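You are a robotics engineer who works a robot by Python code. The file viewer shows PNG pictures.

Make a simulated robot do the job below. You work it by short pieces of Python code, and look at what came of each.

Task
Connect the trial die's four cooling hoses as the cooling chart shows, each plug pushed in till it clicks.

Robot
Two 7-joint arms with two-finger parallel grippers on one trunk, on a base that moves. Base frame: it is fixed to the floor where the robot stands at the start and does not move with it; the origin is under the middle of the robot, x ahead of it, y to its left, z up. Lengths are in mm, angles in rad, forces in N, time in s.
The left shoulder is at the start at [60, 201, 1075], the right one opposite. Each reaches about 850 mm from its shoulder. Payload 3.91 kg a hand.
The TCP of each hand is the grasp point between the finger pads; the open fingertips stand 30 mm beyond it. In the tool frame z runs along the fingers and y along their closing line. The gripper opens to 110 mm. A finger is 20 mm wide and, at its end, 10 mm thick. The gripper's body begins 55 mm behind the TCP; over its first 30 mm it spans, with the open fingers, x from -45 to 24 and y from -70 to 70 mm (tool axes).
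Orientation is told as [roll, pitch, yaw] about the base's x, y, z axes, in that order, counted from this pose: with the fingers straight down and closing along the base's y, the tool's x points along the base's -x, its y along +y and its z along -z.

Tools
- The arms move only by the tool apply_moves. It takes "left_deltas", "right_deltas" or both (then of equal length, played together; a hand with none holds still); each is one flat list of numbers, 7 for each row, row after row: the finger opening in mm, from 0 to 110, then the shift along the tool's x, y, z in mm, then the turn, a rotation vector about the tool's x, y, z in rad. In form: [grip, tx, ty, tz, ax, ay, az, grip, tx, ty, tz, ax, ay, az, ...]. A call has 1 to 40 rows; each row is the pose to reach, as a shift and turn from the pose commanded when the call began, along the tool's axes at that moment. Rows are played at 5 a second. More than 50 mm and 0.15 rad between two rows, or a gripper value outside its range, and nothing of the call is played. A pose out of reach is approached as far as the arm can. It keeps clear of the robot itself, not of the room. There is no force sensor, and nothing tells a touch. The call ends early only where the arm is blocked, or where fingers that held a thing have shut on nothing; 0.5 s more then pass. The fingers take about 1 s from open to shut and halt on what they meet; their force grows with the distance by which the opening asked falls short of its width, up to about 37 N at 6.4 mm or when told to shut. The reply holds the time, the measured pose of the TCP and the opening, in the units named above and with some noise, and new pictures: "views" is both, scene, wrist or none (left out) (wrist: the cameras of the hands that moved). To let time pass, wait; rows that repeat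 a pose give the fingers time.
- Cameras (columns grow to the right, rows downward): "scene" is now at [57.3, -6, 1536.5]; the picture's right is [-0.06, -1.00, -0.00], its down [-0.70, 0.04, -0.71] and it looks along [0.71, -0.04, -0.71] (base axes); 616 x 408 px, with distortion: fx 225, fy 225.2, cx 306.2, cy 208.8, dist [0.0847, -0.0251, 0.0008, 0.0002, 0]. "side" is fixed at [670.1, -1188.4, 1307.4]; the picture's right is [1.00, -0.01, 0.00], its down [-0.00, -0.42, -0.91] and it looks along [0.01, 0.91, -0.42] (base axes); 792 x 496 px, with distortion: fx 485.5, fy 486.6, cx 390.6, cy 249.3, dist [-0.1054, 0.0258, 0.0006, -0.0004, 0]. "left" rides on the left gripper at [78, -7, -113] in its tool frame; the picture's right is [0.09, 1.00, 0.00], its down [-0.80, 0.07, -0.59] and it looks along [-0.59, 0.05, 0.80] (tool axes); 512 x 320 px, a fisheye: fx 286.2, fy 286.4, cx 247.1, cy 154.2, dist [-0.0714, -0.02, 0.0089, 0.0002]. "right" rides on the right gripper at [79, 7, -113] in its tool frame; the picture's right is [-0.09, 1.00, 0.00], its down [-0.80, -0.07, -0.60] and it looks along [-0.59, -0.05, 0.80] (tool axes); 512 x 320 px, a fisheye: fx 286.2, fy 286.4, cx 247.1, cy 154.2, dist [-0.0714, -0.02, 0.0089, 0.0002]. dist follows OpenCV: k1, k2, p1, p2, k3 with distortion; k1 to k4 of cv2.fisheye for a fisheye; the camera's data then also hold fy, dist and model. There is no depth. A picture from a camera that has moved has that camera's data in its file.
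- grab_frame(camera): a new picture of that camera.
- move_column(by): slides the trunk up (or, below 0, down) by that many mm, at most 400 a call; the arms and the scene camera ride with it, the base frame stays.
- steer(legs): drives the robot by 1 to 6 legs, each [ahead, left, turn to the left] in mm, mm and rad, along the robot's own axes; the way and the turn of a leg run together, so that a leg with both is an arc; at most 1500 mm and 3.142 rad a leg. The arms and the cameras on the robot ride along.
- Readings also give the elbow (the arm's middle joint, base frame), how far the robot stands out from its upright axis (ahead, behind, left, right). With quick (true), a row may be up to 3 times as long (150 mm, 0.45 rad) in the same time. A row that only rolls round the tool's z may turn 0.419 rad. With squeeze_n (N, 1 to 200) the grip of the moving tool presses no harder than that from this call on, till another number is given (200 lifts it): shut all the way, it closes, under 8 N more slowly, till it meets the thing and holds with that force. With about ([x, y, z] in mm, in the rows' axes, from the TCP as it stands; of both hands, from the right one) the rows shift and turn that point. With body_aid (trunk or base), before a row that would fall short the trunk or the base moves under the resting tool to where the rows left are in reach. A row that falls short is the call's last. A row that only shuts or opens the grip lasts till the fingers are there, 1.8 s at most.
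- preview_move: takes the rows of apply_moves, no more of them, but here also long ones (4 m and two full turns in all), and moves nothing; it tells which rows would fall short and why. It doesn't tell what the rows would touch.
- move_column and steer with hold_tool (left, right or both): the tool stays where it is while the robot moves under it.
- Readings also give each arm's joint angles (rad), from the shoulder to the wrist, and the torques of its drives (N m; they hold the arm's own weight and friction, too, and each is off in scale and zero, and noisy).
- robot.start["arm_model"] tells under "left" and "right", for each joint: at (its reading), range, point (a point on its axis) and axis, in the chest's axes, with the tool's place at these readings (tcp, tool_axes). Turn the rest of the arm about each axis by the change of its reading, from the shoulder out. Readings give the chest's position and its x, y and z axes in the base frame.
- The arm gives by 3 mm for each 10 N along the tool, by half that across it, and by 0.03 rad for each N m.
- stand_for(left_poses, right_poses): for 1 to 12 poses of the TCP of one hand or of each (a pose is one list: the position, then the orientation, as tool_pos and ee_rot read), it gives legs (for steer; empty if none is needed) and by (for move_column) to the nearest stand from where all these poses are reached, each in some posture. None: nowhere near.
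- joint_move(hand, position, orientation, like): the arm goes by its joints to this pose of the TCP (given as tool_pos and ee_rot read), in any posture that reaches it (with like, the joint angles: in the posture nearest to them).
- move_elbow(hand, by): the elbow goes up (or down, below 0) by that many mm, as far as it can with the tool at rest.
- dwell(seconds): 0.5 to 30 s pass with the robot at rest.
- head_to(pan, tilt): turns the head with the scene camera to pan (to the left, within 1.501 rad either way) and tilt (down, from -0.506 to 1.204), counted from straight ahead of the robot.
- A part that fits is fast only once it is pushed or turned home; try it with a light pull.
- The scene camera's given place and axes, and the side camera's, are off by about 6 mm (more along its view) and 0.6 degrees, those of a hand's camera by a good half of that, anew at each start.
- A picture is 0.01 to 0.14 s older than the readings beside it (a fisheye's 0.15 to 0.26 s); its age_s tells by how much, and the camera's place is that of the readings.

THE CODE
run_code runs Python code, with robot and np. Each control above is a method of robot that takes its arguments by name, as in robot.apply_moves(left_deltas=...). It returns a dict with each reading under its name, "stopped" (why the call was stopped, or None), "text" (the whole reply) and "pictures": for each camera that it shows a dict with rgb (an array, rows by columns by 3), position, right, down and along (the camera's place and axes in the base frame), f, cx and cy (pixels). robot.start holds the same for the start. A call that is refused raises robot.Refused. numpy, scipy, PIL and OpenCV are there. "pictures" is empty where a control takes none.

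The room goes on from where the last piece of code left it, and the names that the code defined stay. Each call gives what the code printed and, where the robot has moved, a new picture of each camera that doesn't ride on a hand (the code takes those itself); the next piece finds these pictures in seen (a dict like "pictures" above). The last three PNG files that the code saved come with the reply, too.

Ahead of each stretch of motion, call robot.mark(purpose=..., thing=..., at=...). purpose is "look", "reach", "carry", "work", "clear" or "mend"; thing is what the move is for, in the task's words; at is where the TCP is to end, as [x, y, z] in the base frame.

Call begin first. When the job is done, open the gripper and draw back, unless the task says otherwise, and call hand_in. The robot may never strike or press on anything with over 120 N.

Request:
begin()

```text
The code runs in /workdir/runs/start0.
t: 0.0
left_tool_pos: [378.1, 11.4, 1139.9]
left_ee_rot: [0.0, 0.001, 0.001]
left_finger_gap: 110.2
left_joint angles: [-0.716, 0.394, -0.007, 1.583, -0.265, 1.403, 0.784]
left_joint torques: [-2.96, -8.78, 1.74, -5.52, 0.03, 0.11, 0.01]
left_elbow: [158.3, 228.2, 1396.8]
right_tool_pos: [332.2, -295.8, 1162.5]
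right_ee_rot: [0.002, 0.001, 0.001]
right_finger_gap: 110.2
right_joint angles: [0.29, -0.12, 0.297, 1.777, -0.316, 1.487, 0.033]
right_joint torques: [-1.52, -5.45, 2.16, -6.0, 0.01, 0.01, -0.05]
right_elbow: [19.0, -306.2, 1394.2]
trunk travel left (down, up): [-519.0, 71.0]
robot x, y, heading: [-0.5, -0.4, 0.001]
stands out: [430.0, 287.0, 298.0, 366.0]
chest position: [1.2, -1.7, 1074.5]
chest axes: [[1.0, 0.0, -0.0011], [0.0, 1.0, 0.0006], [0.0011, -0.0006, 1.0]]
head pan, tilt: [-0.059, 0.782]
at 0 s; pictures: scene, side
```

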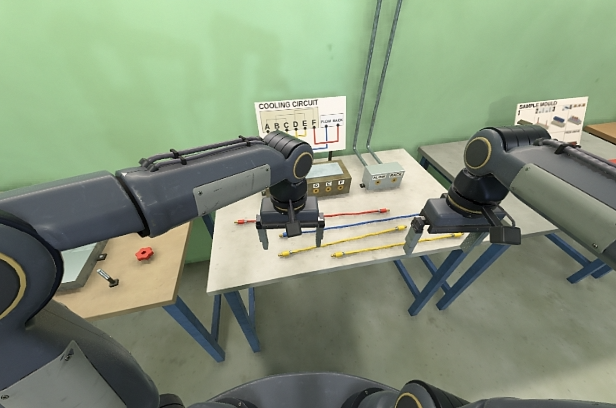

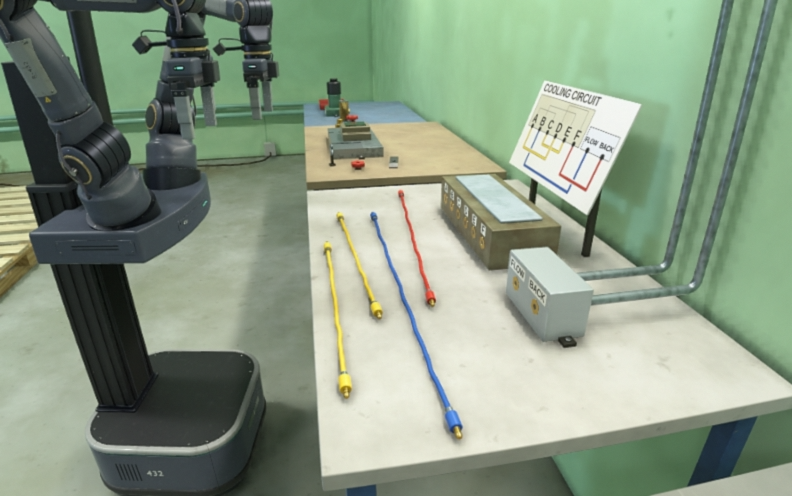

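```python
from PIL import Image
import cv2, json
print(robot.start.keys())
print(robot.start['arm_model'])
P={}
for c in ['scene','side','left','right']:
    r=robot.grab_frame(camera=c)
    P[c]=r['pictures'][c]
    print(c,{k:(v if k!='rgb' else v.shape) for k,v in P[c].items()})
def crop(p,box,s,name):
    im=Image.fromarray(p['rgb'] if isinstance(p,dict) else p).crop(box)
    im=im.resize((int(im.width*s),int(im.height*s)),Image.BICUBIC); im.save(name)
crop(P['side'],(420,60,680,360),4,'a.png')
crop(P['scene'],(200,80,480,290),4,'b.png')
im=np.hstack([P['left']['rgb'],P['right']['rgb']]); crop(im,(0,0,1024,320),1.5,'c.png')
```

```text
dict_keys(['stopped', 'text', 't', 'left_tool_pos', 'left_ee_rot', 'left_finger_gap', 'left_joint angles', 'left_joint torques', 'left_elbow', 'right_tool_pos', 'right_ee_rot', 'right_finger_gap', 'right_joint angles', 'right_joint torques', 'right_elbow', 'trunk travel left (down, up)', 'robot x, y, heading', 'stands out', 'chest position', 'chest axes', 'head pan, tilt', 'pictures', 'arm_model'])
{'left': {'at': [-0.71506, 0.39514, -0.00716, 1.58284, -0.26442, 1.40255, 0.784], 'range': [[-2.25147, 2.25147], [-1.46608, 2.05949], [-2.56563, 2.56563], [0.03491, 2.6529], [-2.86234, 2.86234], [-2.00713, 2.00713], [-3.00197, 3.00197]], 'point': [[58.9, 146.8, -151.0], [58.8, 202.1, 0.2], [88.1, 210.2, 96.9], [156.6, 229.1, 322.6], [226.3, 159.6, 306.0], [374.5, 11.8, 270.7], [374.6, 11.8, 200.7]], 'axis': [[-0.0011, 0.3435, 0.9392], [0.6559, 0.7092, -0.2586], [-0.2896, -0.08, -0.9538], [0.6509, 0.7142, -0.2575], [-0.6982, 0.6963, 0.1662], [0.7062, 0.7081, 0.0003], [-0.0011, 0.0007, 1.0]], 'slides': [False, False, False, False, False, False, False], 'tcp': [374.7, 11.7, 65.7], 'tool_axes': [[-1.0, 0.0001, -0.0011], [0.0001, 1.0, -0.0007],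 [0.0011, -0.0007, -1.0]]}, 'right': {'at': [0.29025, -0.12008, 0.29688, 1.77587, -0.31573, 1.48667, 0.03281], 'range': [[-2.25147, 2.25147], [-1.46608, 2.05949], [-2.56563, 2.56563], [0.03491, 2.6529], [-2.86234, 2.86234], [-2.00713, 2.00713], [-3.00197, 3.00197]], 'point': [[58.9, -145.7, -150.8], [58.8, -200.8, 0.4], [47.0, -232.0, 96.2], [19.6, -304.8, 319.6], [119.0, -301.5, 311.3], [330.4, -294.7, 293.7], [330.4, -294.7, 223.7]], 'axis': [[0.0011, 0.3423, -0.9396], [0.2858, 0.9003, 0.3284], [-0.1159, -0.3077, 0.9444], [-0.005, 0.951, 0.3092], [0.996, 0.0322, -0.083], [-0.0324, 0.9995, -0.0003], [0.0011, -0.0003, -1.0]], 'slides': [False, False, False, False, False, False, False], 'tcp': [330.6, -294.7, 88.7], 'tool_axes': [[-1.0, 0.0004, -0.0011], [0.0004, 1.0, -0.0003], [0.0011, -0.0003, -1.0]]}}
scene {'position': array([  57.3,   -6. , 1536.5]), 'right': array([-5.900e-02, -9.983e-01, -5.000e-04]), 'down': array([-0.7045,  0.042 , -0.7084]), 'along': array([ 0.7072, -0.0414, -0.7058]), 'f': 225.0, 'cx': 306.2, 'cy': 208.8, 'fy': 225.2, 'dist': array([ 0.0847, -0.0251,  0.0008,  0.0002,  0.    ]), 'model': 'radial', 'age_s': 0.044, 'rgb': (408, 616, 3)}
side {'position': array([  670.1, -1188.4,  1307.4]), 'right': array([ 0.9999, -0.01  ,  0.    ]), 'down': array([-0.0043, -0.4242, -0.9056]), 'along': array([ 0.0091,  0.9055, -0.4242]), 'f': 485.5, 'cx': 390.6, 'cy': 249.3, 'fy': 486.6, 'dist': array([-0.1054,  0.0258,  0.0006, -0.0004,  0.    ]), 'model': 'radial', 'age_s': 0.062, 'rgb': (496, 792, 3)}
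left {'position': array([ 297.2,    2.8, 1252.6]), 'right': array([-0.0893,  0.996 ,  0.0027]), 'down': array([0.8028, 0.0704, 0.5922]), 'along': array([ 0.5895,  0.0551, -0.8059]), 'f': 286.2, 'cx': 247.1, 'cy': 154.2, 'fy': 286.4, 'dist': array([-0.0714, -0.02  ,  0.0089,  0.0002]), 'model': 'fisheye', 'age_s': 0.161, 'rgb': (320, 512, 3)}
right {'position': array([ 255.6, -289.7, 1274.9]), 'right': array([ 8.860e-02,  9.961e-01, -2.000e-04]), 'down': array([ 0.802 , -0.0712,  0.5931]), 'along': array([ 0.5907, -0.0527, -0.8052]), 'f': 286.2, 'cx': 247.1, 'cy': 154.2, 'fy': 286.4, 'dist': array([-0.0714, -0.02  ,  0.0089,  0.0002]), 'model': 'fisheye', 'age_s': 0.213, 'rgb': (320, 512, 3)}
at 0 s; pictures: a.png, b.png, c.png
```

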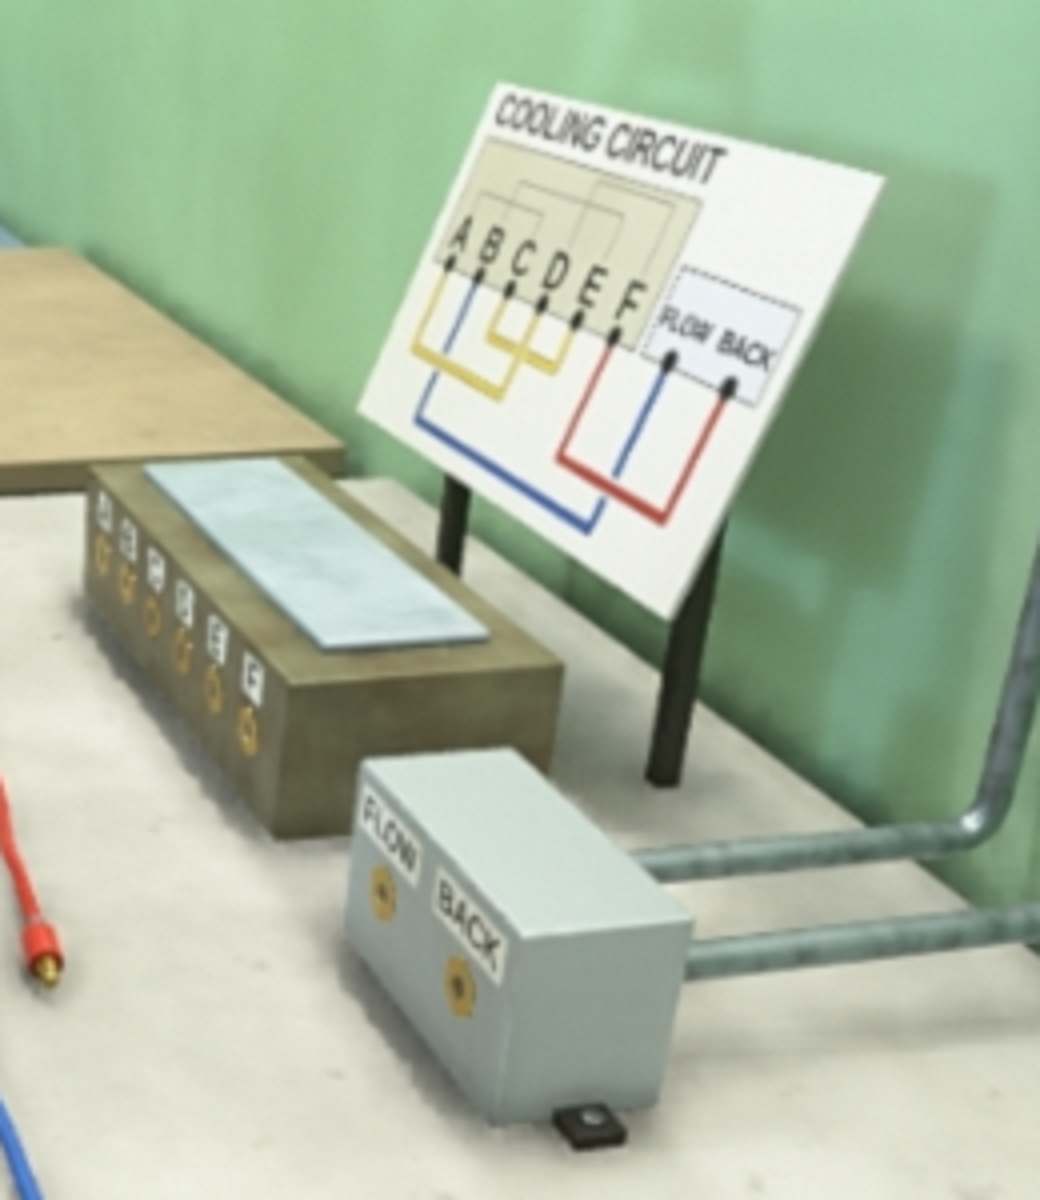

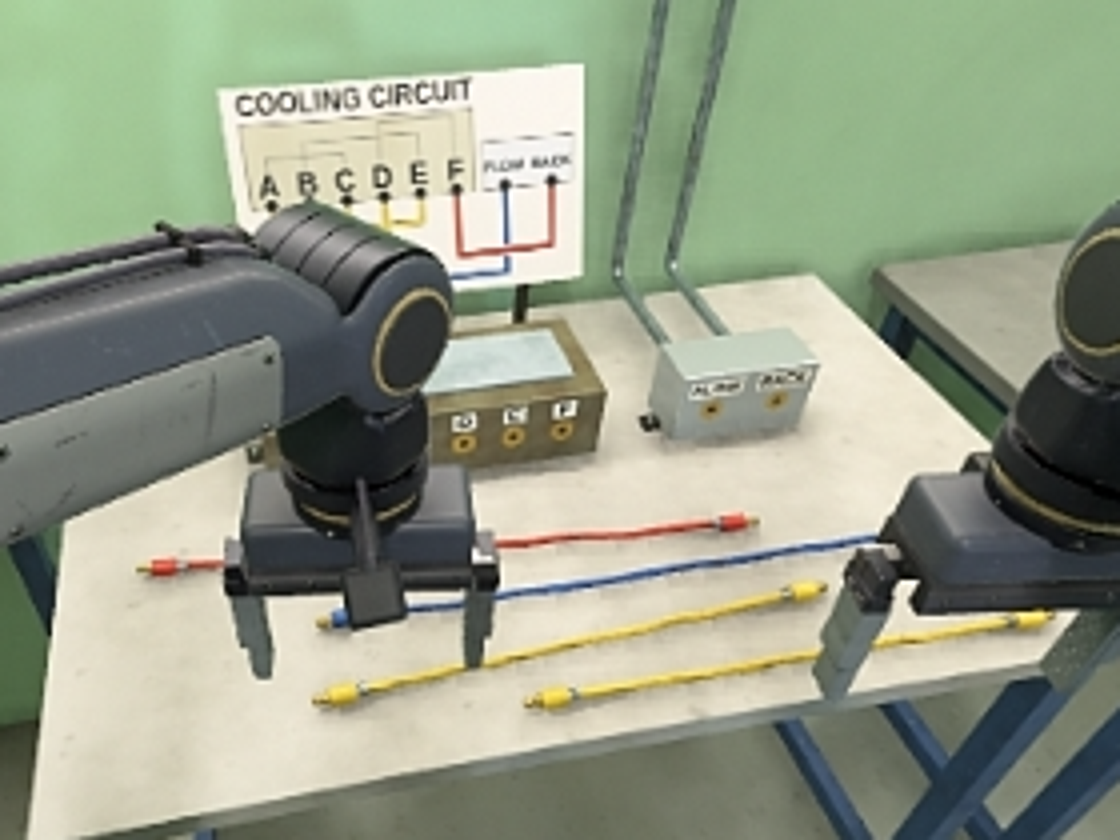

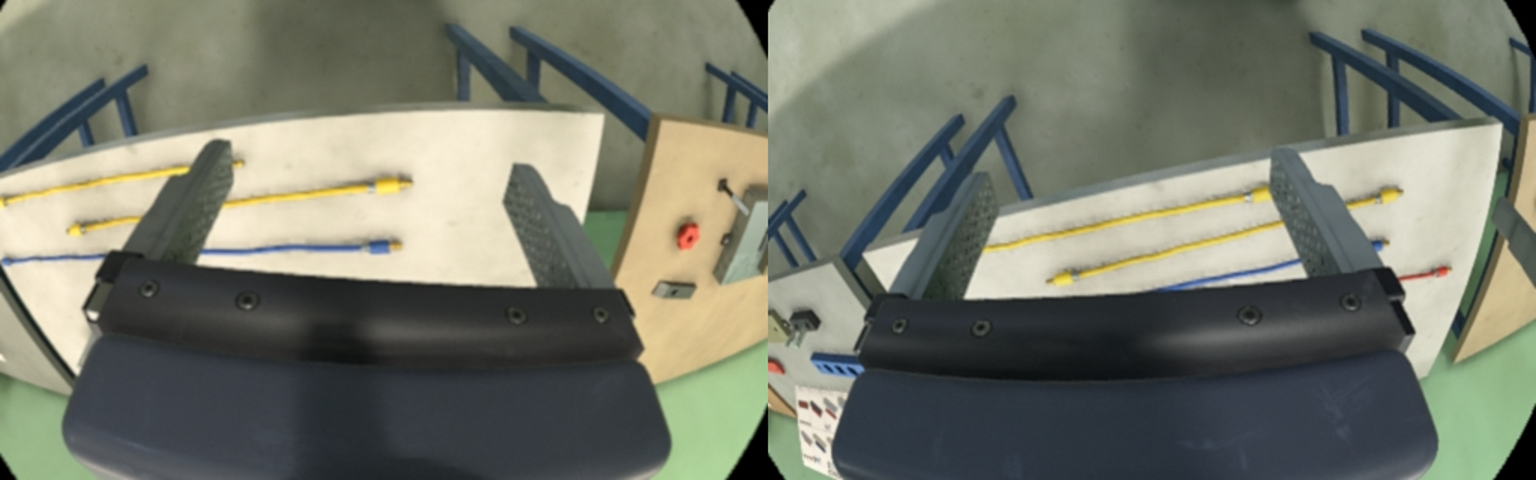

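```python
from scipy.spatial.transform import Rotation as Rot
from scipy.optimize import least_squares
np.set_printoptions(precision=3,suppress=True,linewidth=160)
def avg(c,n=6):
    ps=[robot.grab_frame(camera=c)['pictures'][c] for i in range(n)]
    p=dict(ps[-1]); p['rgb']=np.mean([q['rgb'] for q in ps],0).round().astype(np.uint8)
    for k in ['position','right','down','along']: p[k]=np.mean([q[k] for q in ps],0)
    return p
def KK(p): return np.array([[p['f'],0,p['cx']],[0,p['fy'],p['cy']],[0,0,1.]])
def RR(p):
    M=np.array([p['right'],p['down'],p['along']]).T
    u,s,v=np.linalg.svd(M); return u@v
def ray(p,uv):
    a=np.array(uv,float).reshape(-1,1,2)
    if p['model']=='fisheye': n=cv2.fisheye.undistortPoints(a,KK(p),p['dist'])
    else: n=cv2.undistortPointsIter(a,KK(p),p['dist'],None,None,(3,100,1e-9))
    n=n.reshape(-1,2); d=np.c_[n,np.ones(len(n))]@RR(p).T
    d/=np.linalg.norm(d,axis=1)[:,None]
    return d[0] if np.ndim(uv)==1 else d
def proj(p,X):
    Xc=(np.array(X,float).reshape(-1,3)-p['position'])@RR(p)
    if p['model']=='fisheye':
        r=np.hypot(Xc[:,0],Xc[:,1]); th=np.arctan2(r,Xc[:,2]); k=p['dist']
        td=th*(1+k[0]*th**2+k[1]*th**4+k[2]*th**6+k[3]*th**8)
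        o=np.c_[p['cx']+p['f']*td*Xc[:,0]/(r+1e-12),p['cy']+p['fy']*td*Xc[:,1]/(r+1e-12)]
    else: o=cv2.projectPoints(Xc.reshape(-1,1,3),np.zeros(3),np.zeros(3),KK(p),p['dist'])[0].reshape(-1,2)
    return o[0] if np.ndim(X)==1 else o
def onz(p,uv,z):
    d=ray(p,uv); return p['position']+d*((z-p['position'][2])/d[...,2])[...,None]
def tri(obs):
    A=np.zeros((3,3));b=np.zeros(3)
    for p,uv in obs:
        d=ray(p,uv);M=np.eye(3)-np.outer(d,d);A+=M;b+=M@p['position']
    X=np.linalg.solve(A,b)
    return X,[proj(p,X)-np.array(uv) for p,uv in obs]
from PIL import ImageDraw
def zoom(p,box,s,name=None,pts=None,step=10):
    a=p['rgb'] if isinstance(p,dict) else p
    im=Image.fromarray(a).crop(box); im=im.resize((int(im.width*s),int(im.height*s)),Image.BICUBIC)
    d=ImageDraw.Draw(im)
    for x in range(-(-box[0]//step)*step,box[2],step):
        X=(x+.5-box[0])*s; d.line([X,0,X,6],fill=(255,0,255)); d.text((X+2,6),str(x),fill=(255,0,255))
        for y in range(-(-box[1]//step)*step,box[3],step):
            Y=(y+.5-box[1])*s; d.point([X,Y],fill=(255,0,255))
    for y in range(-(-box[1]//step)*step,box[3],step):
        Y=(y+.5-box[1])*s; d.line([0,Y,6,Y],fill=(255,0,255)); d.text((8,Y-5),str(y),fill=(255,0,255))
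    if pts is not None:
        for u,v in np.reshape(pts,(-1,2)):
            X=(u+.5-box[0])*s;Y=(v+.5-box[1])*s
            d.line([X-3,Y,X+3,Y],fill=(0,255,255));d.line([X,Y-3,X,Y+3],fill=(0,255,255))
    if name: im.save(name)
    return im
P0={c:avg(c,8) for c in ['scene','side','left','right']}
src=np.float32([[544.5,80.5],[641,104.5],[587,214],[509,162]])
H=cv2.getPerspectiveTransform(src,np.float32([[0,0],[900,0],[900,600],[0,600]]))
Image.fromarray(cv2.warpPerspective(P0['side']['rgb'],H,(900,600),flags=cv2.INTER_CUBIC)).save('a.png')
zoom(P0['side'],(430,160,610,360),6,'b.png')
zoom(P0['scene'],(290,145,420,225),9,'c.png')
print(robot.grab_frame(camera='scene')['text'])
```

```text
taken
at 0 s; pictures: a.png, b.png, c.png
```

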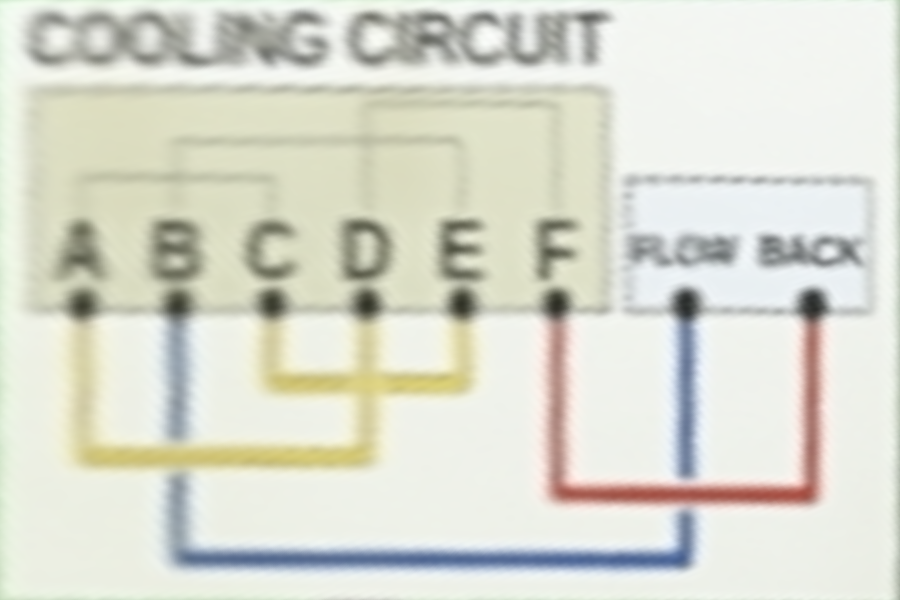

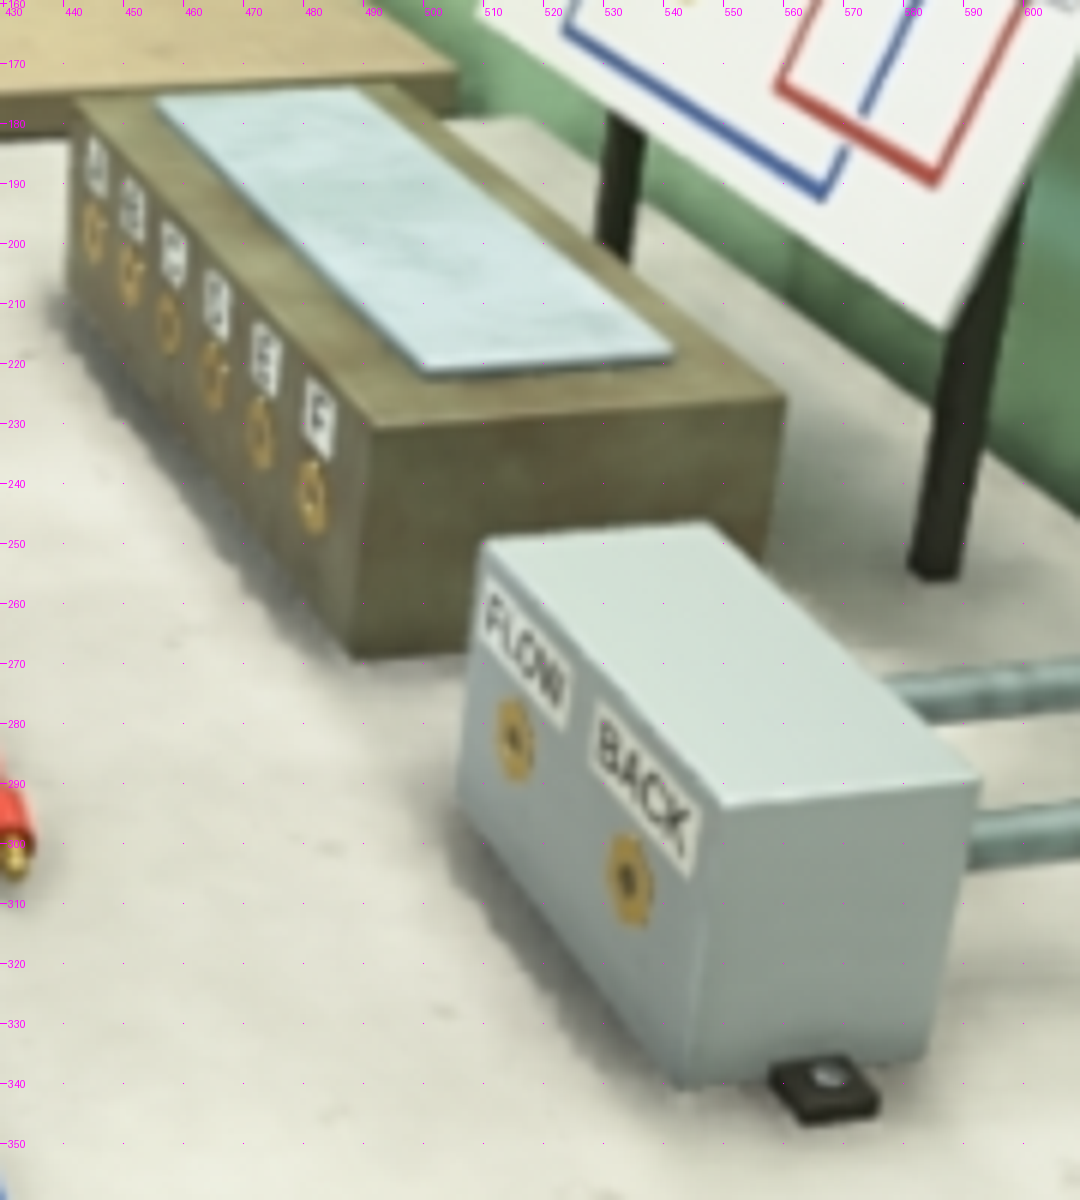

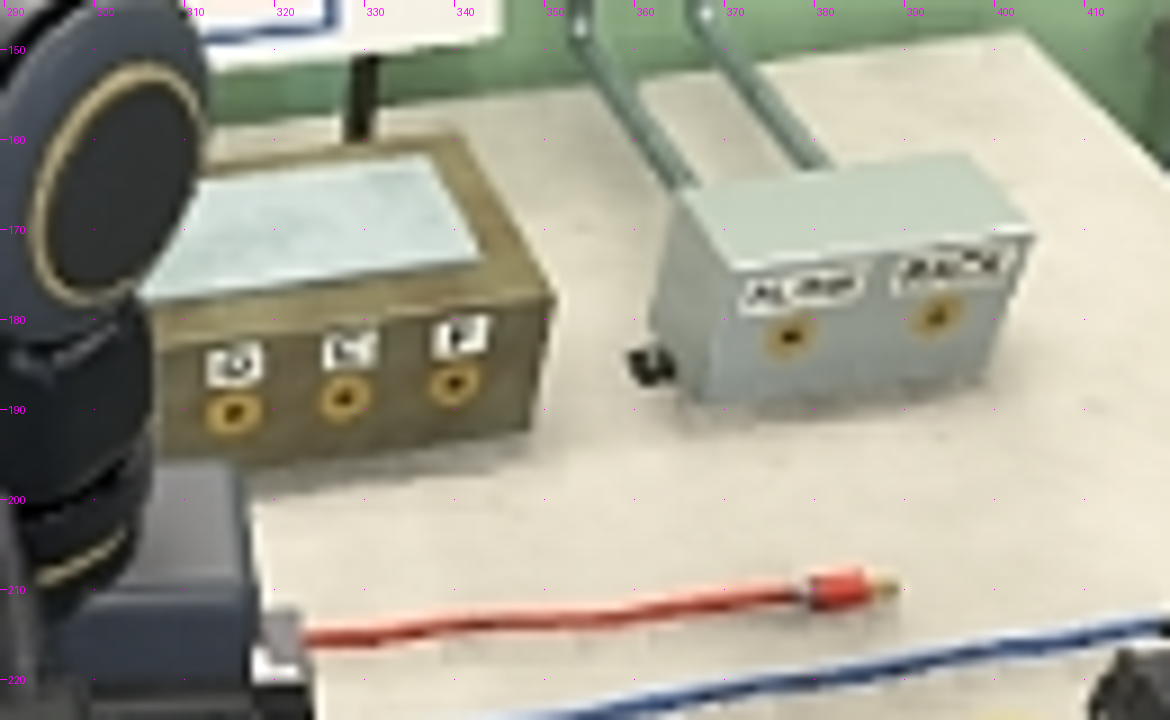

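```python
zoom(P0['side'],(300,180,480,330),7,'a.png')
zoom(P0['side'],(300,340,480,496),7,'b.png')
zoom(P0['scene'],(200,195,480,300),5.5,'c.png')
sc,sd=P0['scene'],P0['side']
def z2p(box,s,X,Y): return (X/s+box[0]-.5,Y/s+box[1]-.5)
b1=(290,145);b2=(430,160)
pairs={'D':((234,413),(213,375)),'E':((344,398),(259,433)),'F':((454,383),(312,497)),'FLOW':((790,336),(514,738)),'BACK':((937,316),(628,879)),
'dieTFR':((555,296),(374,428)),'dieBFR':((530,428),(352,660)),'dieTBR':((461,133),(786,396)),'mTFL':((733,270),(483,541)),'mTFR':((1035,230),(722,806)),'mTBR':((962,153),(981,778)),'mTBL':((678,192),(708,521))}
OB={}
for k,(a,b) in pairs.items():
    OB[k]={'scene':z2p(b1,9,*a),'side':z2p(b2,6,*b)}
    print(k,*tri([(sc,OB[k]['scene']),(sd,OB[k]['side'])]))
```

```text
D [858.648 -95.011 862.879] [array([-0.271, -1.219]), array([-1.573,  1.795])]
E [ 867.945 -153.283  862.144] [array([-0.266, -1.2  ]), array([-1.645,  1.852])]
F [ 877.844 -212.456  861.39 ] [array([-0.276, -1.249]), array([-1.825,  2.025])]
FLOW [ 907.658 -397.428  861.061] [array([-0.331, -1.476]), array([-2.668,  2.822])]
BACK [ 920.87  -480.403  860.249] [array([-0.352, -1.529]), array([-3.07,  3.17])]
dieTFR [ 887.028 -260.742  909.037] [array([-0.258, -1.377]), array([-2.008,  2.344])]
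dieBFR [ 887.546 -260.069  818.819] [array([-0.27, -1.09]), array([-1.752,  1.836])]
dieTBR [1040.827 -238.167  910.11 ] [array([-0.181, -1.588]), array([-2.28 ,  2.955])]
mTFL [ 902.699 -355.8    909.723] [array([-0.273, -1.488]), array([-2.424,  2.763])]
mTFR [ 929.172 -521.183  908.079] [array([-0.296, -1.603]), array([-3.24 ,  3.508])]
mTBR [1005.593 -509.305  907.757] [array([-0.221, -1.799]), array([-3.582,  4.094])]
mTBL [ 978.031 -345.533  909.667] [array([-0.256, -1.894]), array([-3.06 ,  3.679])]
at 0 s; pictures: a.png, b.png, c.png
```

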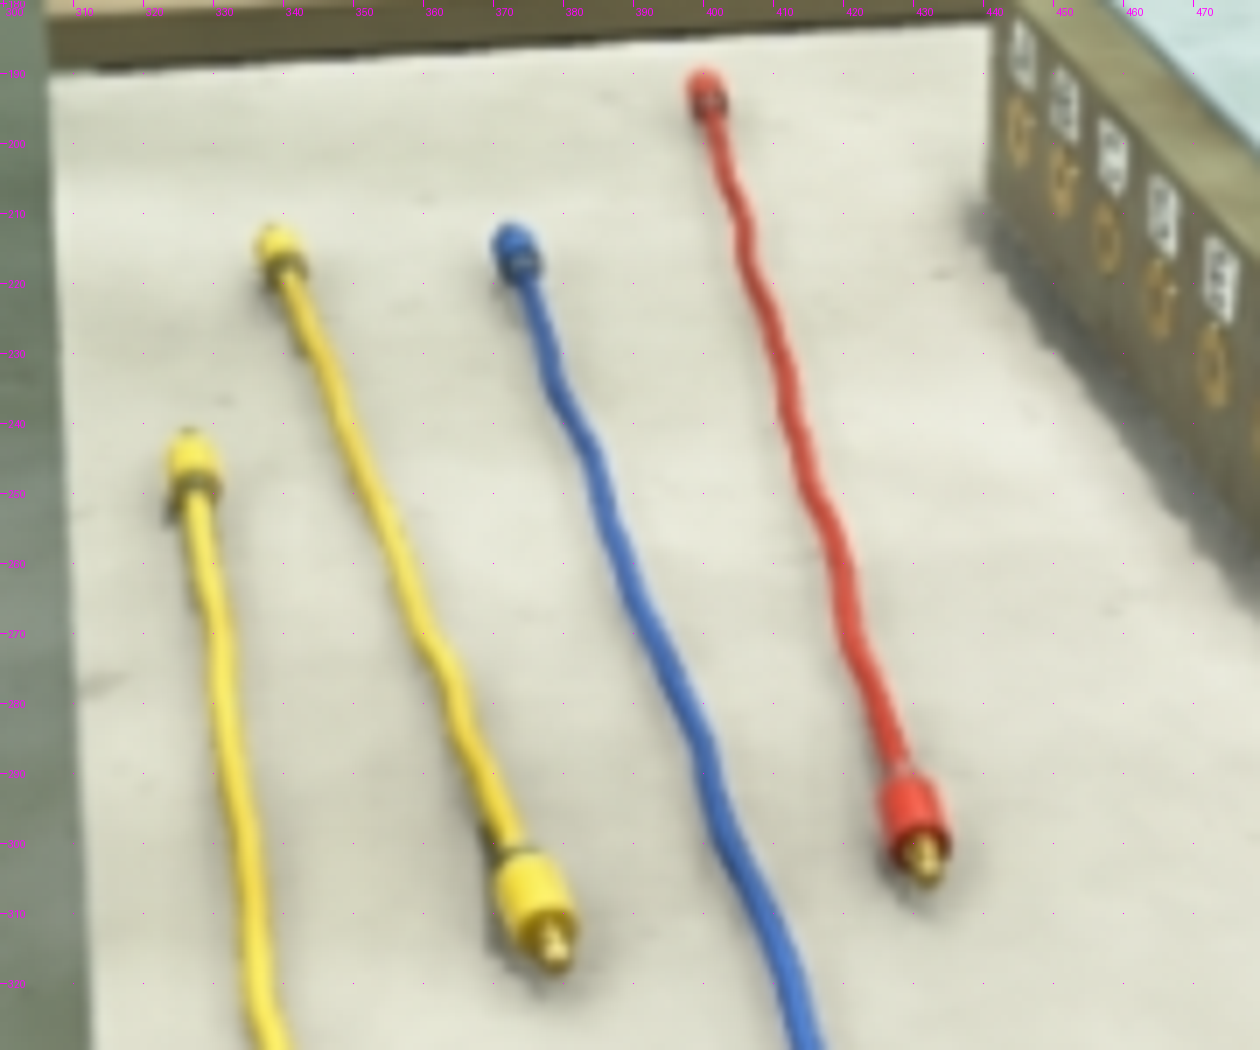

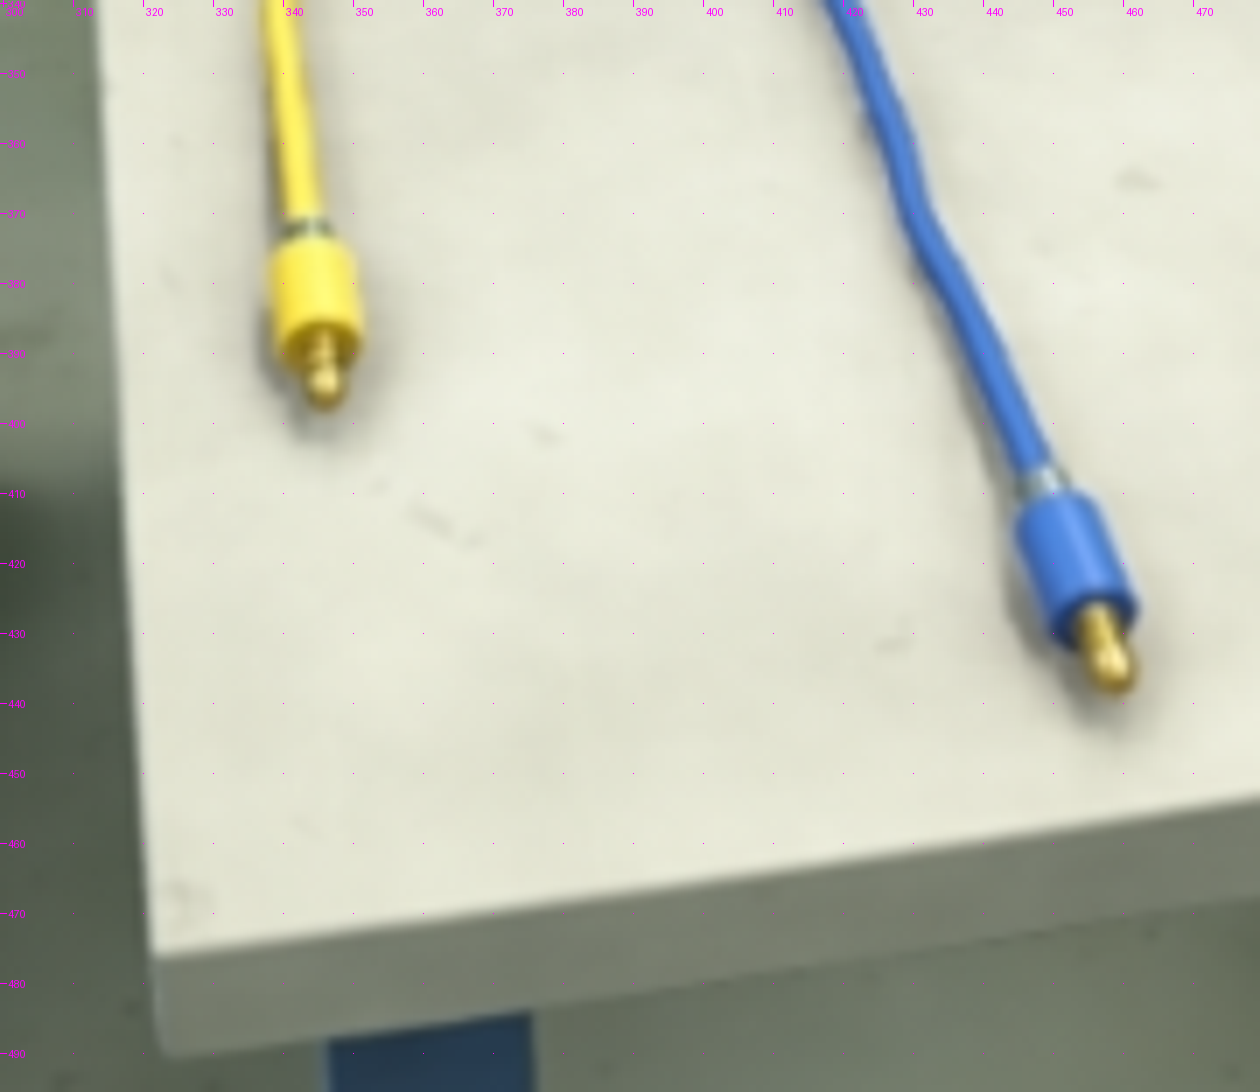

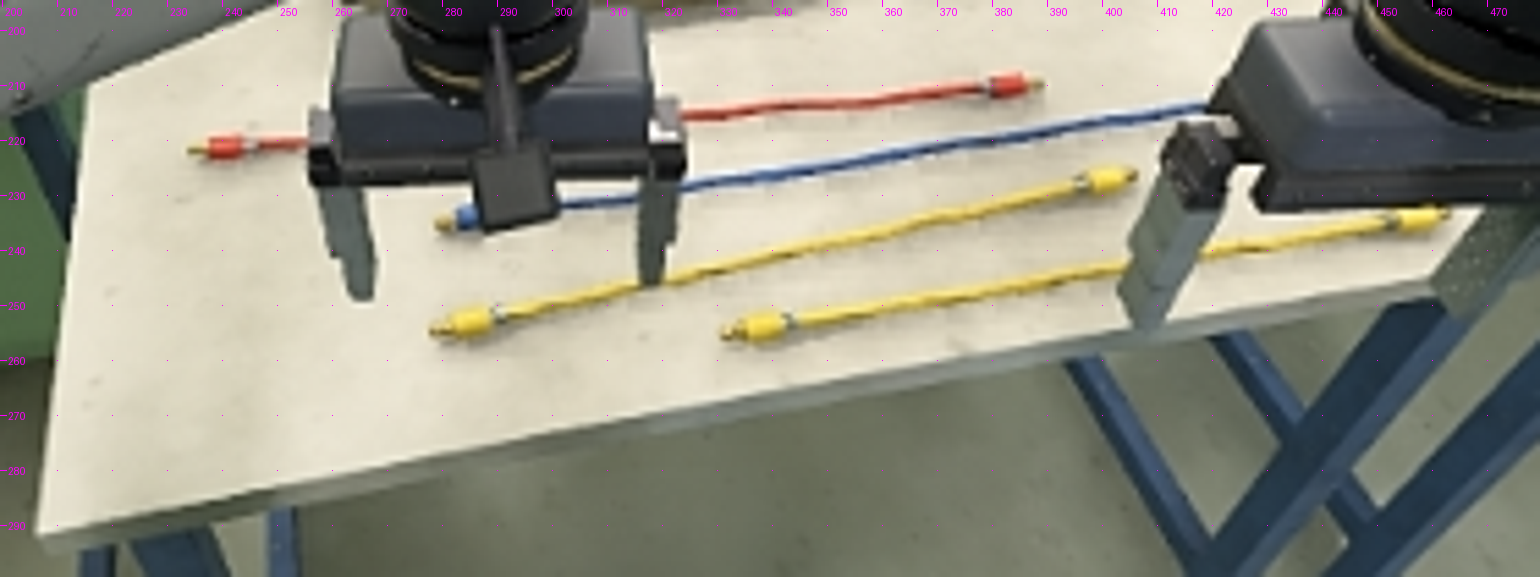

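```python
zoom(P0['left'],(0,60,512,260),3,'a.png',step=20)
zoom(P0['right'],(0,60,512,260),3,'b.png',step=20)
zoom(P0['left'],(220,105,300,180),12,'c.png')
```

```text
at 0 s; pictures: a.png, b.png, c.png
```

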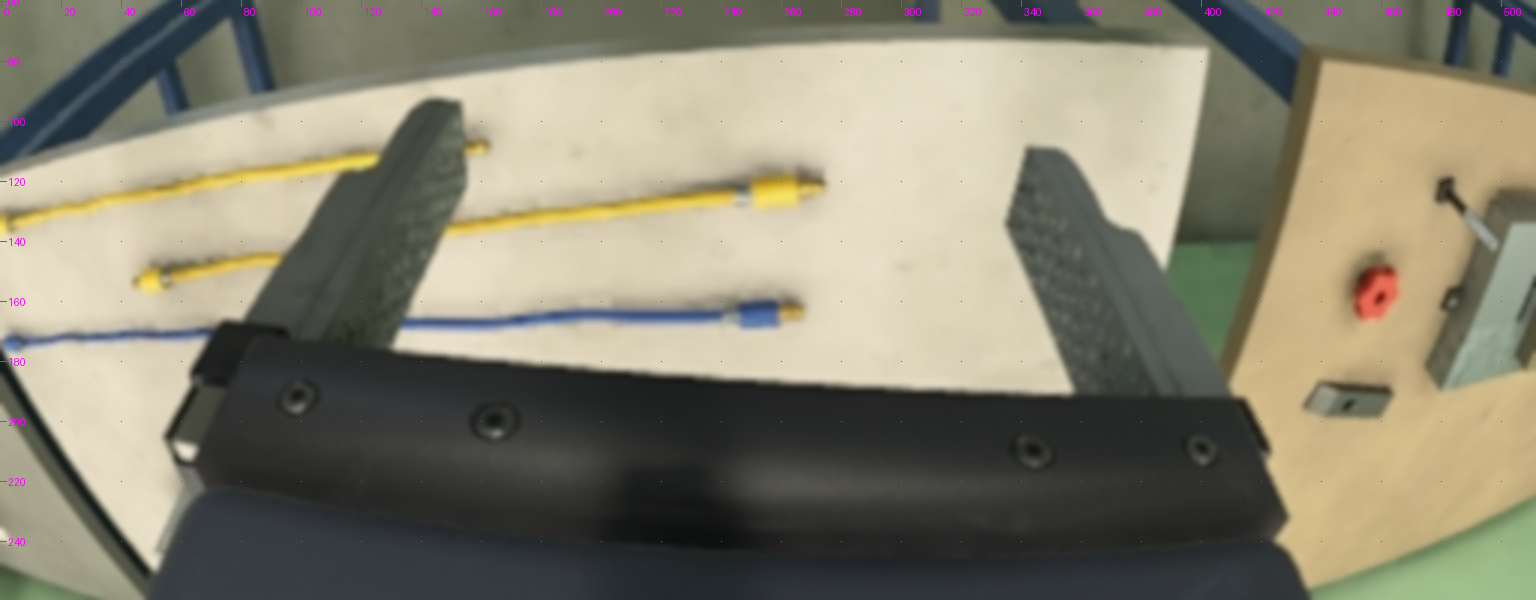

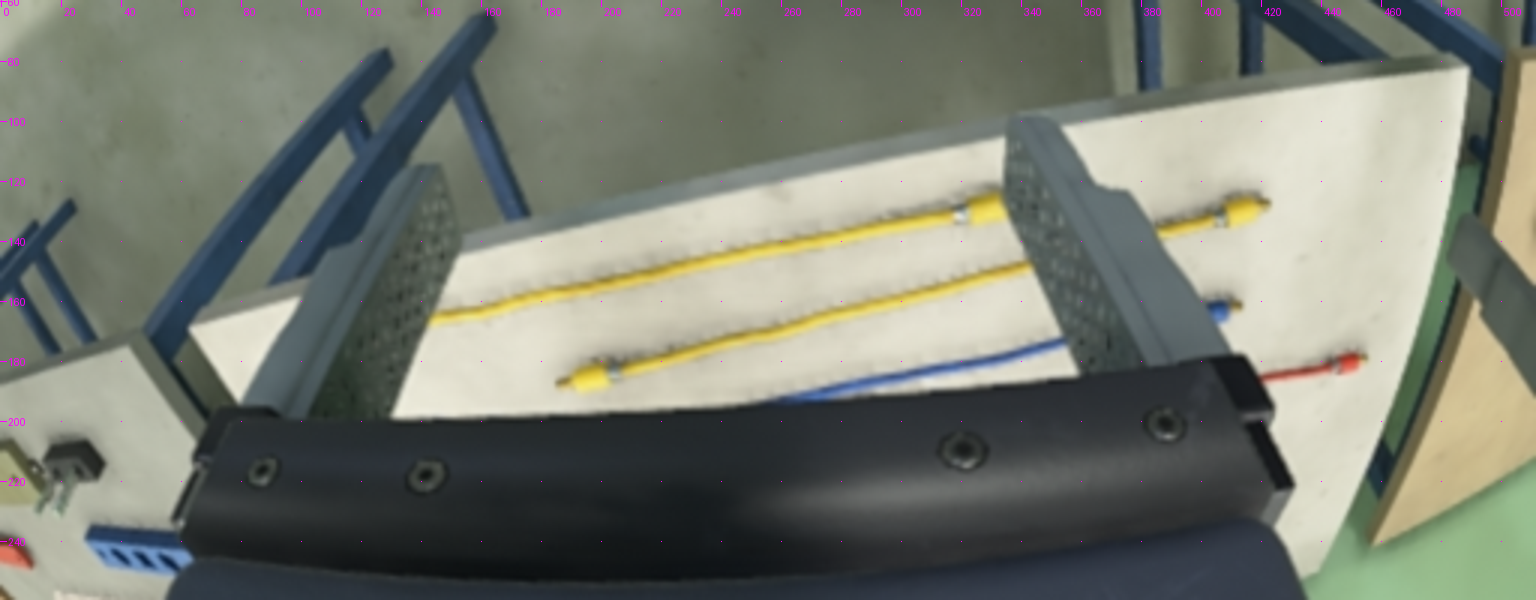

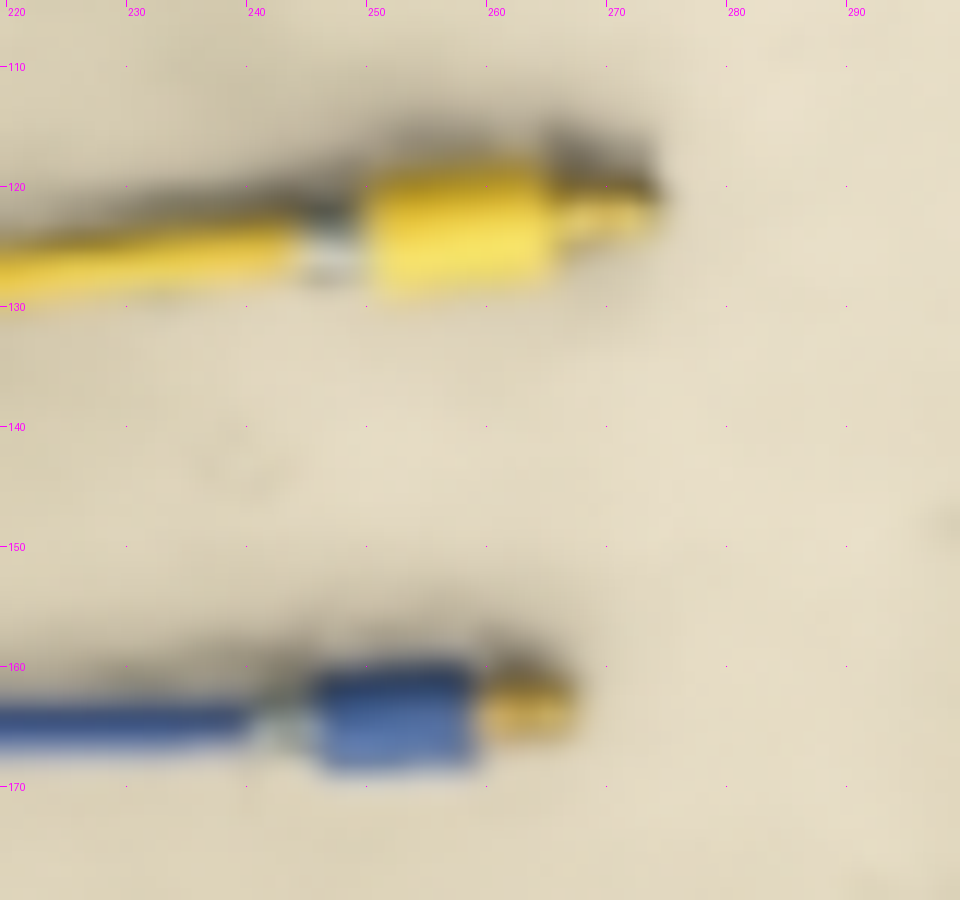

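```python
S=lambda X,Y:z2p((200,195),5.5,X,Y)
Da=lambda X,Y:z2p((300,180),7,X,Y)
Db=lambda X,Y:z2p((300,340),7,X,Y)
Hh=lambda X,Y:z2p((0,60),3,X,Y)
OB['Y2L']={'scene':S(471,322),'side':Da(279,249),'left':z2p((220,105),12,458,230),'right':Hh(1243,210)}
OB['Y2R']={'scene':S(1109,180),'side':Da(534,900),'left':Hh(151,279),'right':Hh(590,378)}
OB['Y1L']={'scene':S(765,327),'side':Da(193,461)}
OB['Y1R']={'scene':S(1419,218),'side':Db(315,300)}
OB['BL']={'side':Da(516,248),'left':z2p((220,105),12,396,718)}
OB['BR']={'side':Db(1076,570),'left':Hh(12,344)}
OB['RL']={'scene':S(226,147),'side':Da(706,92),'right':Hh(1349,361)}
OB['RR']={'scene':S(1008,86),'side':Da(914,820)}
OB['Y2Lt']={'scene':S(430,330),'left':Hh(826,186),'right':Hh(1271,204)}
OB['Y2Rt']={'scene':S(1138,175),'side':Da(556,958),'left':Hh(134,283),'right':Hh(557,384)}
OB['Y1Lt']={'scene':S(722,335),'left':Hh(488,147)}
OB['Y1Rt']={'scene':S(1450,213),'side':Db(326,395)}
OB['BLt']={'scene':S(435,223),'left':Hh(804,312),'right':Hh(1243,304)}
OB['RLt']={'scene':S(188,150),'right':Hh(1368,357)}
OB['RRt']={'scene':S(1044,84),'side':Da(929,872)}
OB['tFL']={'scene':S(36,536),'left':Hh(1208,48),'right':Hh(1469,68)}
OB['tFR']={'side':Db(152,956),'right':Hh(189,325)}
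OB['tBR']={'scene':z2p(b1,9,1022,33)}
del OB['tBR']
cams=['scene','side','left','right']
def adj(p,e):
    q=dict(p);R=RR(p);q['position']=p['position']+R@e[:3];R2=R@Rot.from_rotvec(e[3:]).as_matrix()
    q['right'],q['down'],q['along']=R2.T;return q
keys=list(OB)
X0=np.array([tri([(P0[c],uv) for c,uv in OB[k].items()])[0] for k in keys])
sig={'scene':[4,4,7,.007,.007,.007],'side':[4,4,7,.007,.007,.007],'left':[2,2,3,.004,.004,.004],'right':[2,2,3,.004,.004,.004]}
def res(v):
    E=v[:24].reshape(4,6);zt=v[24];X=v[27:].reshape(-1,3);r=[]
    Q={c:adj(P0[c],E[i]) for i,c in enumerate(cams)}
    for i,c in enumerate(cams): r+=list(E[i]/sig[c])
    for k,x in zip(keys,X):
        for c,uv in OB[k].items(): r+=list((proj(Q[c],x)-uv)/(0.8 if k.endswith('t') else 0.4))
        if k in['Y2L','Y2R','Y1L','Y1R','BL','BR','RL','RR']: r.append((x[2]-zt-10)/.7)
        if k in['tFL','tFR','dieBFR']: r.append((x[2]-zt)/1)
        if k in['D','E','F','FLOW','BACK']: r.append((x[2]-v[25])/.3)
        if k[:4]=='dieT' or k[:2]=='mT': r.append((x[2]-v[26])/.7)
    return np.array(r)
s=least_squares(res,np.r_[np.zeros(24),820,862,909,X0.ravel()],x_scale='jac')
print(s.cost,len(s.fun));E0=s.x[:24].reshape(4,6);print(E0*[1,1,1,57.3,57.3,57.3],s.x[24:27])
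W=dict(zip(keys,s.x[27:].reshape(-1,3)))
for k in W: print(k,W[k])
cov=np.linalg.inv(s.jac.T@s.jac);print(np.sqrt(np.diag(cov))[24:33])
ERR={c:E0[i].copy() for i,c in enumerate(cams)}
print(onz(adj(sd,ERR['side']),Db(1117,680),s.x[24]+10))
for k,uv in zip('ABC',[(95,232),(131,278),(169,324)]): print(k,onz(adj(sd,ERR['side']),z2p(b2,6,*uv),s.x[25]))
```

```text
17.621941197908733 182
[[ 0.401  0.136  2.076  0.405  0.004 -0.511]
 [-0.957  4.097  2.833 -0.067  0.101  0.168]
 [-0.515  2.13   0.202 -0.27  -0.248 -0.116]
 [ 0.538 -1.389 -2.252  0.213  0.209 -0.079]] [818.003 861.181 909.401]
D [863.384 -96.104 861.199]
E [ 872.388 -154.948  861.167]
F [ 882.136 -214.564  861.14 ]
FLOW [ 912.262 -398.803  861.21 ]
BACK [ 925.244 -482.072  861.189]
dieTFR [ 891.339 -262.57   909.088]
dieBFR [ 891.589 -262.129  818.054]
dieTBR [1046.23  -237.776  909.5  ]
mTFL [ 907.279 -356.878  909.51 ]
mTFR [ 933.329 -522.781  909.279]
mTBR [1010.362 -510.111  909.27 ]
mTBL [ 983.932 -345.068  909.76 ]
Y2L [545.896  42.079 828.274]
Y2R [ 651.047 -431.296  828.504]
Y1L [ 532.811 -155.436  828.281]
Y1R [ 608.007 -633.456  828.385]
BL [636.894  41.876 827.928]
BR [ 757.301 -711.909  828.027]
RL [715.833 230.907 827.693]
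RR [ 753.95  -388.796  827.49 ]
Y2Lt [541.858  70.903 825.71 ]
Y2Rt [ 657.046 -456.819  827.444]
Y1Lt [ 532.762 -127.573  820.982]
Y1Rt [ 612.181 -659.798  826.612]
BLt [634.342  70.376 825.422]
RLt [715.644 259.745 826.244]
RRt [ 755.464 -416.555  827.251]
tFL [419.374 294.83  817.843]
tFR [ 590.355 -788.618  816.966]
[2.984 2.967 2.835 3.684 2.838 2.977 3.664 2.776 2.976]
[ 761.355 -739.456  828.003]
A [835.779  80.296 861.181]
B [844.576  18.753 861.181]
C [853.539 -37.859 861.181]
at 0 s; pictures: none, as the robot has not moved
```

```python
r=robot.grab_frame(camera='left');print(r.keys())
for i in range(4):
    p=robot.grab_frame(camera='left')['pictures']['left'];print(p['position'],p['along'],p['right'])
Qd=adj(sd,ERR['side'])
def ony(p,uv,y):
    d=ray(p,uv);return p['position']+d*(y-p['position'][1])/d[1]
print('chest',ony(Qd,(209,205),100),ony(Qd,(185,232),0),ony(Qd,(140,262),-200),'base',onz(Qd,(265,420),30))
TH=np.radians(9.0)
U=np.array([np.cos(TH),np.sin(TH),0]);V=np.array([-np.sin(TH),np.cos(TH),0]);Z=np.array([0,0,1.])
B=np.array([U,V,Z]).T
for k in W: print(k,B.T@W[k])
R0=np.diag([-1.,1,-1])
def Rrpy(e): return Rot.from_euler('xyz',e).as_matrix()@R0
def rpy(R): return Rot.from_matrix(R@R0).as_euler('xyz')
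TILT=np.radians(15)
def ps(u,v,z,yaw): return [*map(float,B@[u,v,z]),0,-float(TILT),float(TH+yaw)]
print(Rrpy([0,-TILT,0]))
L=[ps(743,110,849,1.47),ps(636,-64,849,1.57),ps(546,-50,849,1.6),ps(502,-243,849,1.57),ps(818,-350,882,0),ps(818,-110,882,0),ps(818,-50,882,0)]
Rr=[ps(684,-496,849,-1.66),ps(636,-815,849,-1.57),ps(576,-522,849,-1.5),ps(502,-715,849,-1.57),ps(818,-621,882,0),ps(818,-230,882,0)]
print(robot.stand_for(left_poses=L,right_poses=Rr)['text'])
zoom(sd,(120,0,300,140),7,'a.png')
```

```text
dict_keys(['stopped', 'text', 'taken', 'pictures'])
[ 297.2    2.8 1252.6] [ 0.59   0.055 -0.806] [-0.089  0.996  0.003]
[ 297.2    2.8 1252.6] [ 0.59   0.055 -0.806] [-0.089  0.996  0.003]
[ 297.2    2.8 1252.6] [ 0.59   0.055 -0.806] [-0.089  0.996  0.003]
[ 297.2    2.8 1252.6] [ 0.59   0.055 -0.806] [-0.089  0.996  0.003]
chest [169.631 100.    840.265] [130.17   0.   800.35] [  99.081 -200.     810.768] base [234.879  98.576  30.   ]
D [ 837.72  -229.983  861.199]
E [ 837.409 -289.512  861.167]
F [ 837.711 -349.919  861.14 ]
FLOW [ 838.644 -536.603  861.21 ]
BACK [ 838.44  -620.877  861.189]
dieTFR [ 839.29  -398.774  909.088]
dieBFR [ 839.606 -398.377  818.054]
dieTBR [ 996.153 -398.515  909.5  ]
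mTFL [ 840.281 -494.414  909.51 ]
mTFR [ 840.057 -662.349  909.279]
mTBR [ 918.124 -661.887  909.27 ]
mTBL [ 917.838 -494.74   909.76 ]
Y2L [545.758 -43.836 828.274]
Y2R [ 575.562 -527.832  828.504]
Y1L [ 501.936 -236.872  828.281]
Y1R [ 501.427 -720.77   828.385]
BL [635.604 -58.272 827.928]
BR [ 636.61  -821.612  828.027]
RL [743.142 116.083 827.693]
RR [ 683.847 -501.953  827.49 ]
Y2Lt [546.278 -14.736 825.71 ]
Y2Rt [ 577.495 -553.979  827.444]
Y1Lt [ 506.246 -209.344  820.982]
Y1Rt [ 501.429 -747.441  826.612]
BLt [637.542 -29.723 825.422]
RLt [747.466 144.595 826.244]
RRt [ 680.999 -529.607  827.251]
tFL [460.332 225.596 817.843]
tFR [ 459.72  -871.261  816.966]
[[-0.966  0.     0.259]
 [ 0.     1.     0.   ]
 [-0.259  0.    -0.966]]
legs: [[300.0, -150.0, 0.0]]
by: -200.0
at 0 s; pictures: scene, side, a.png
```

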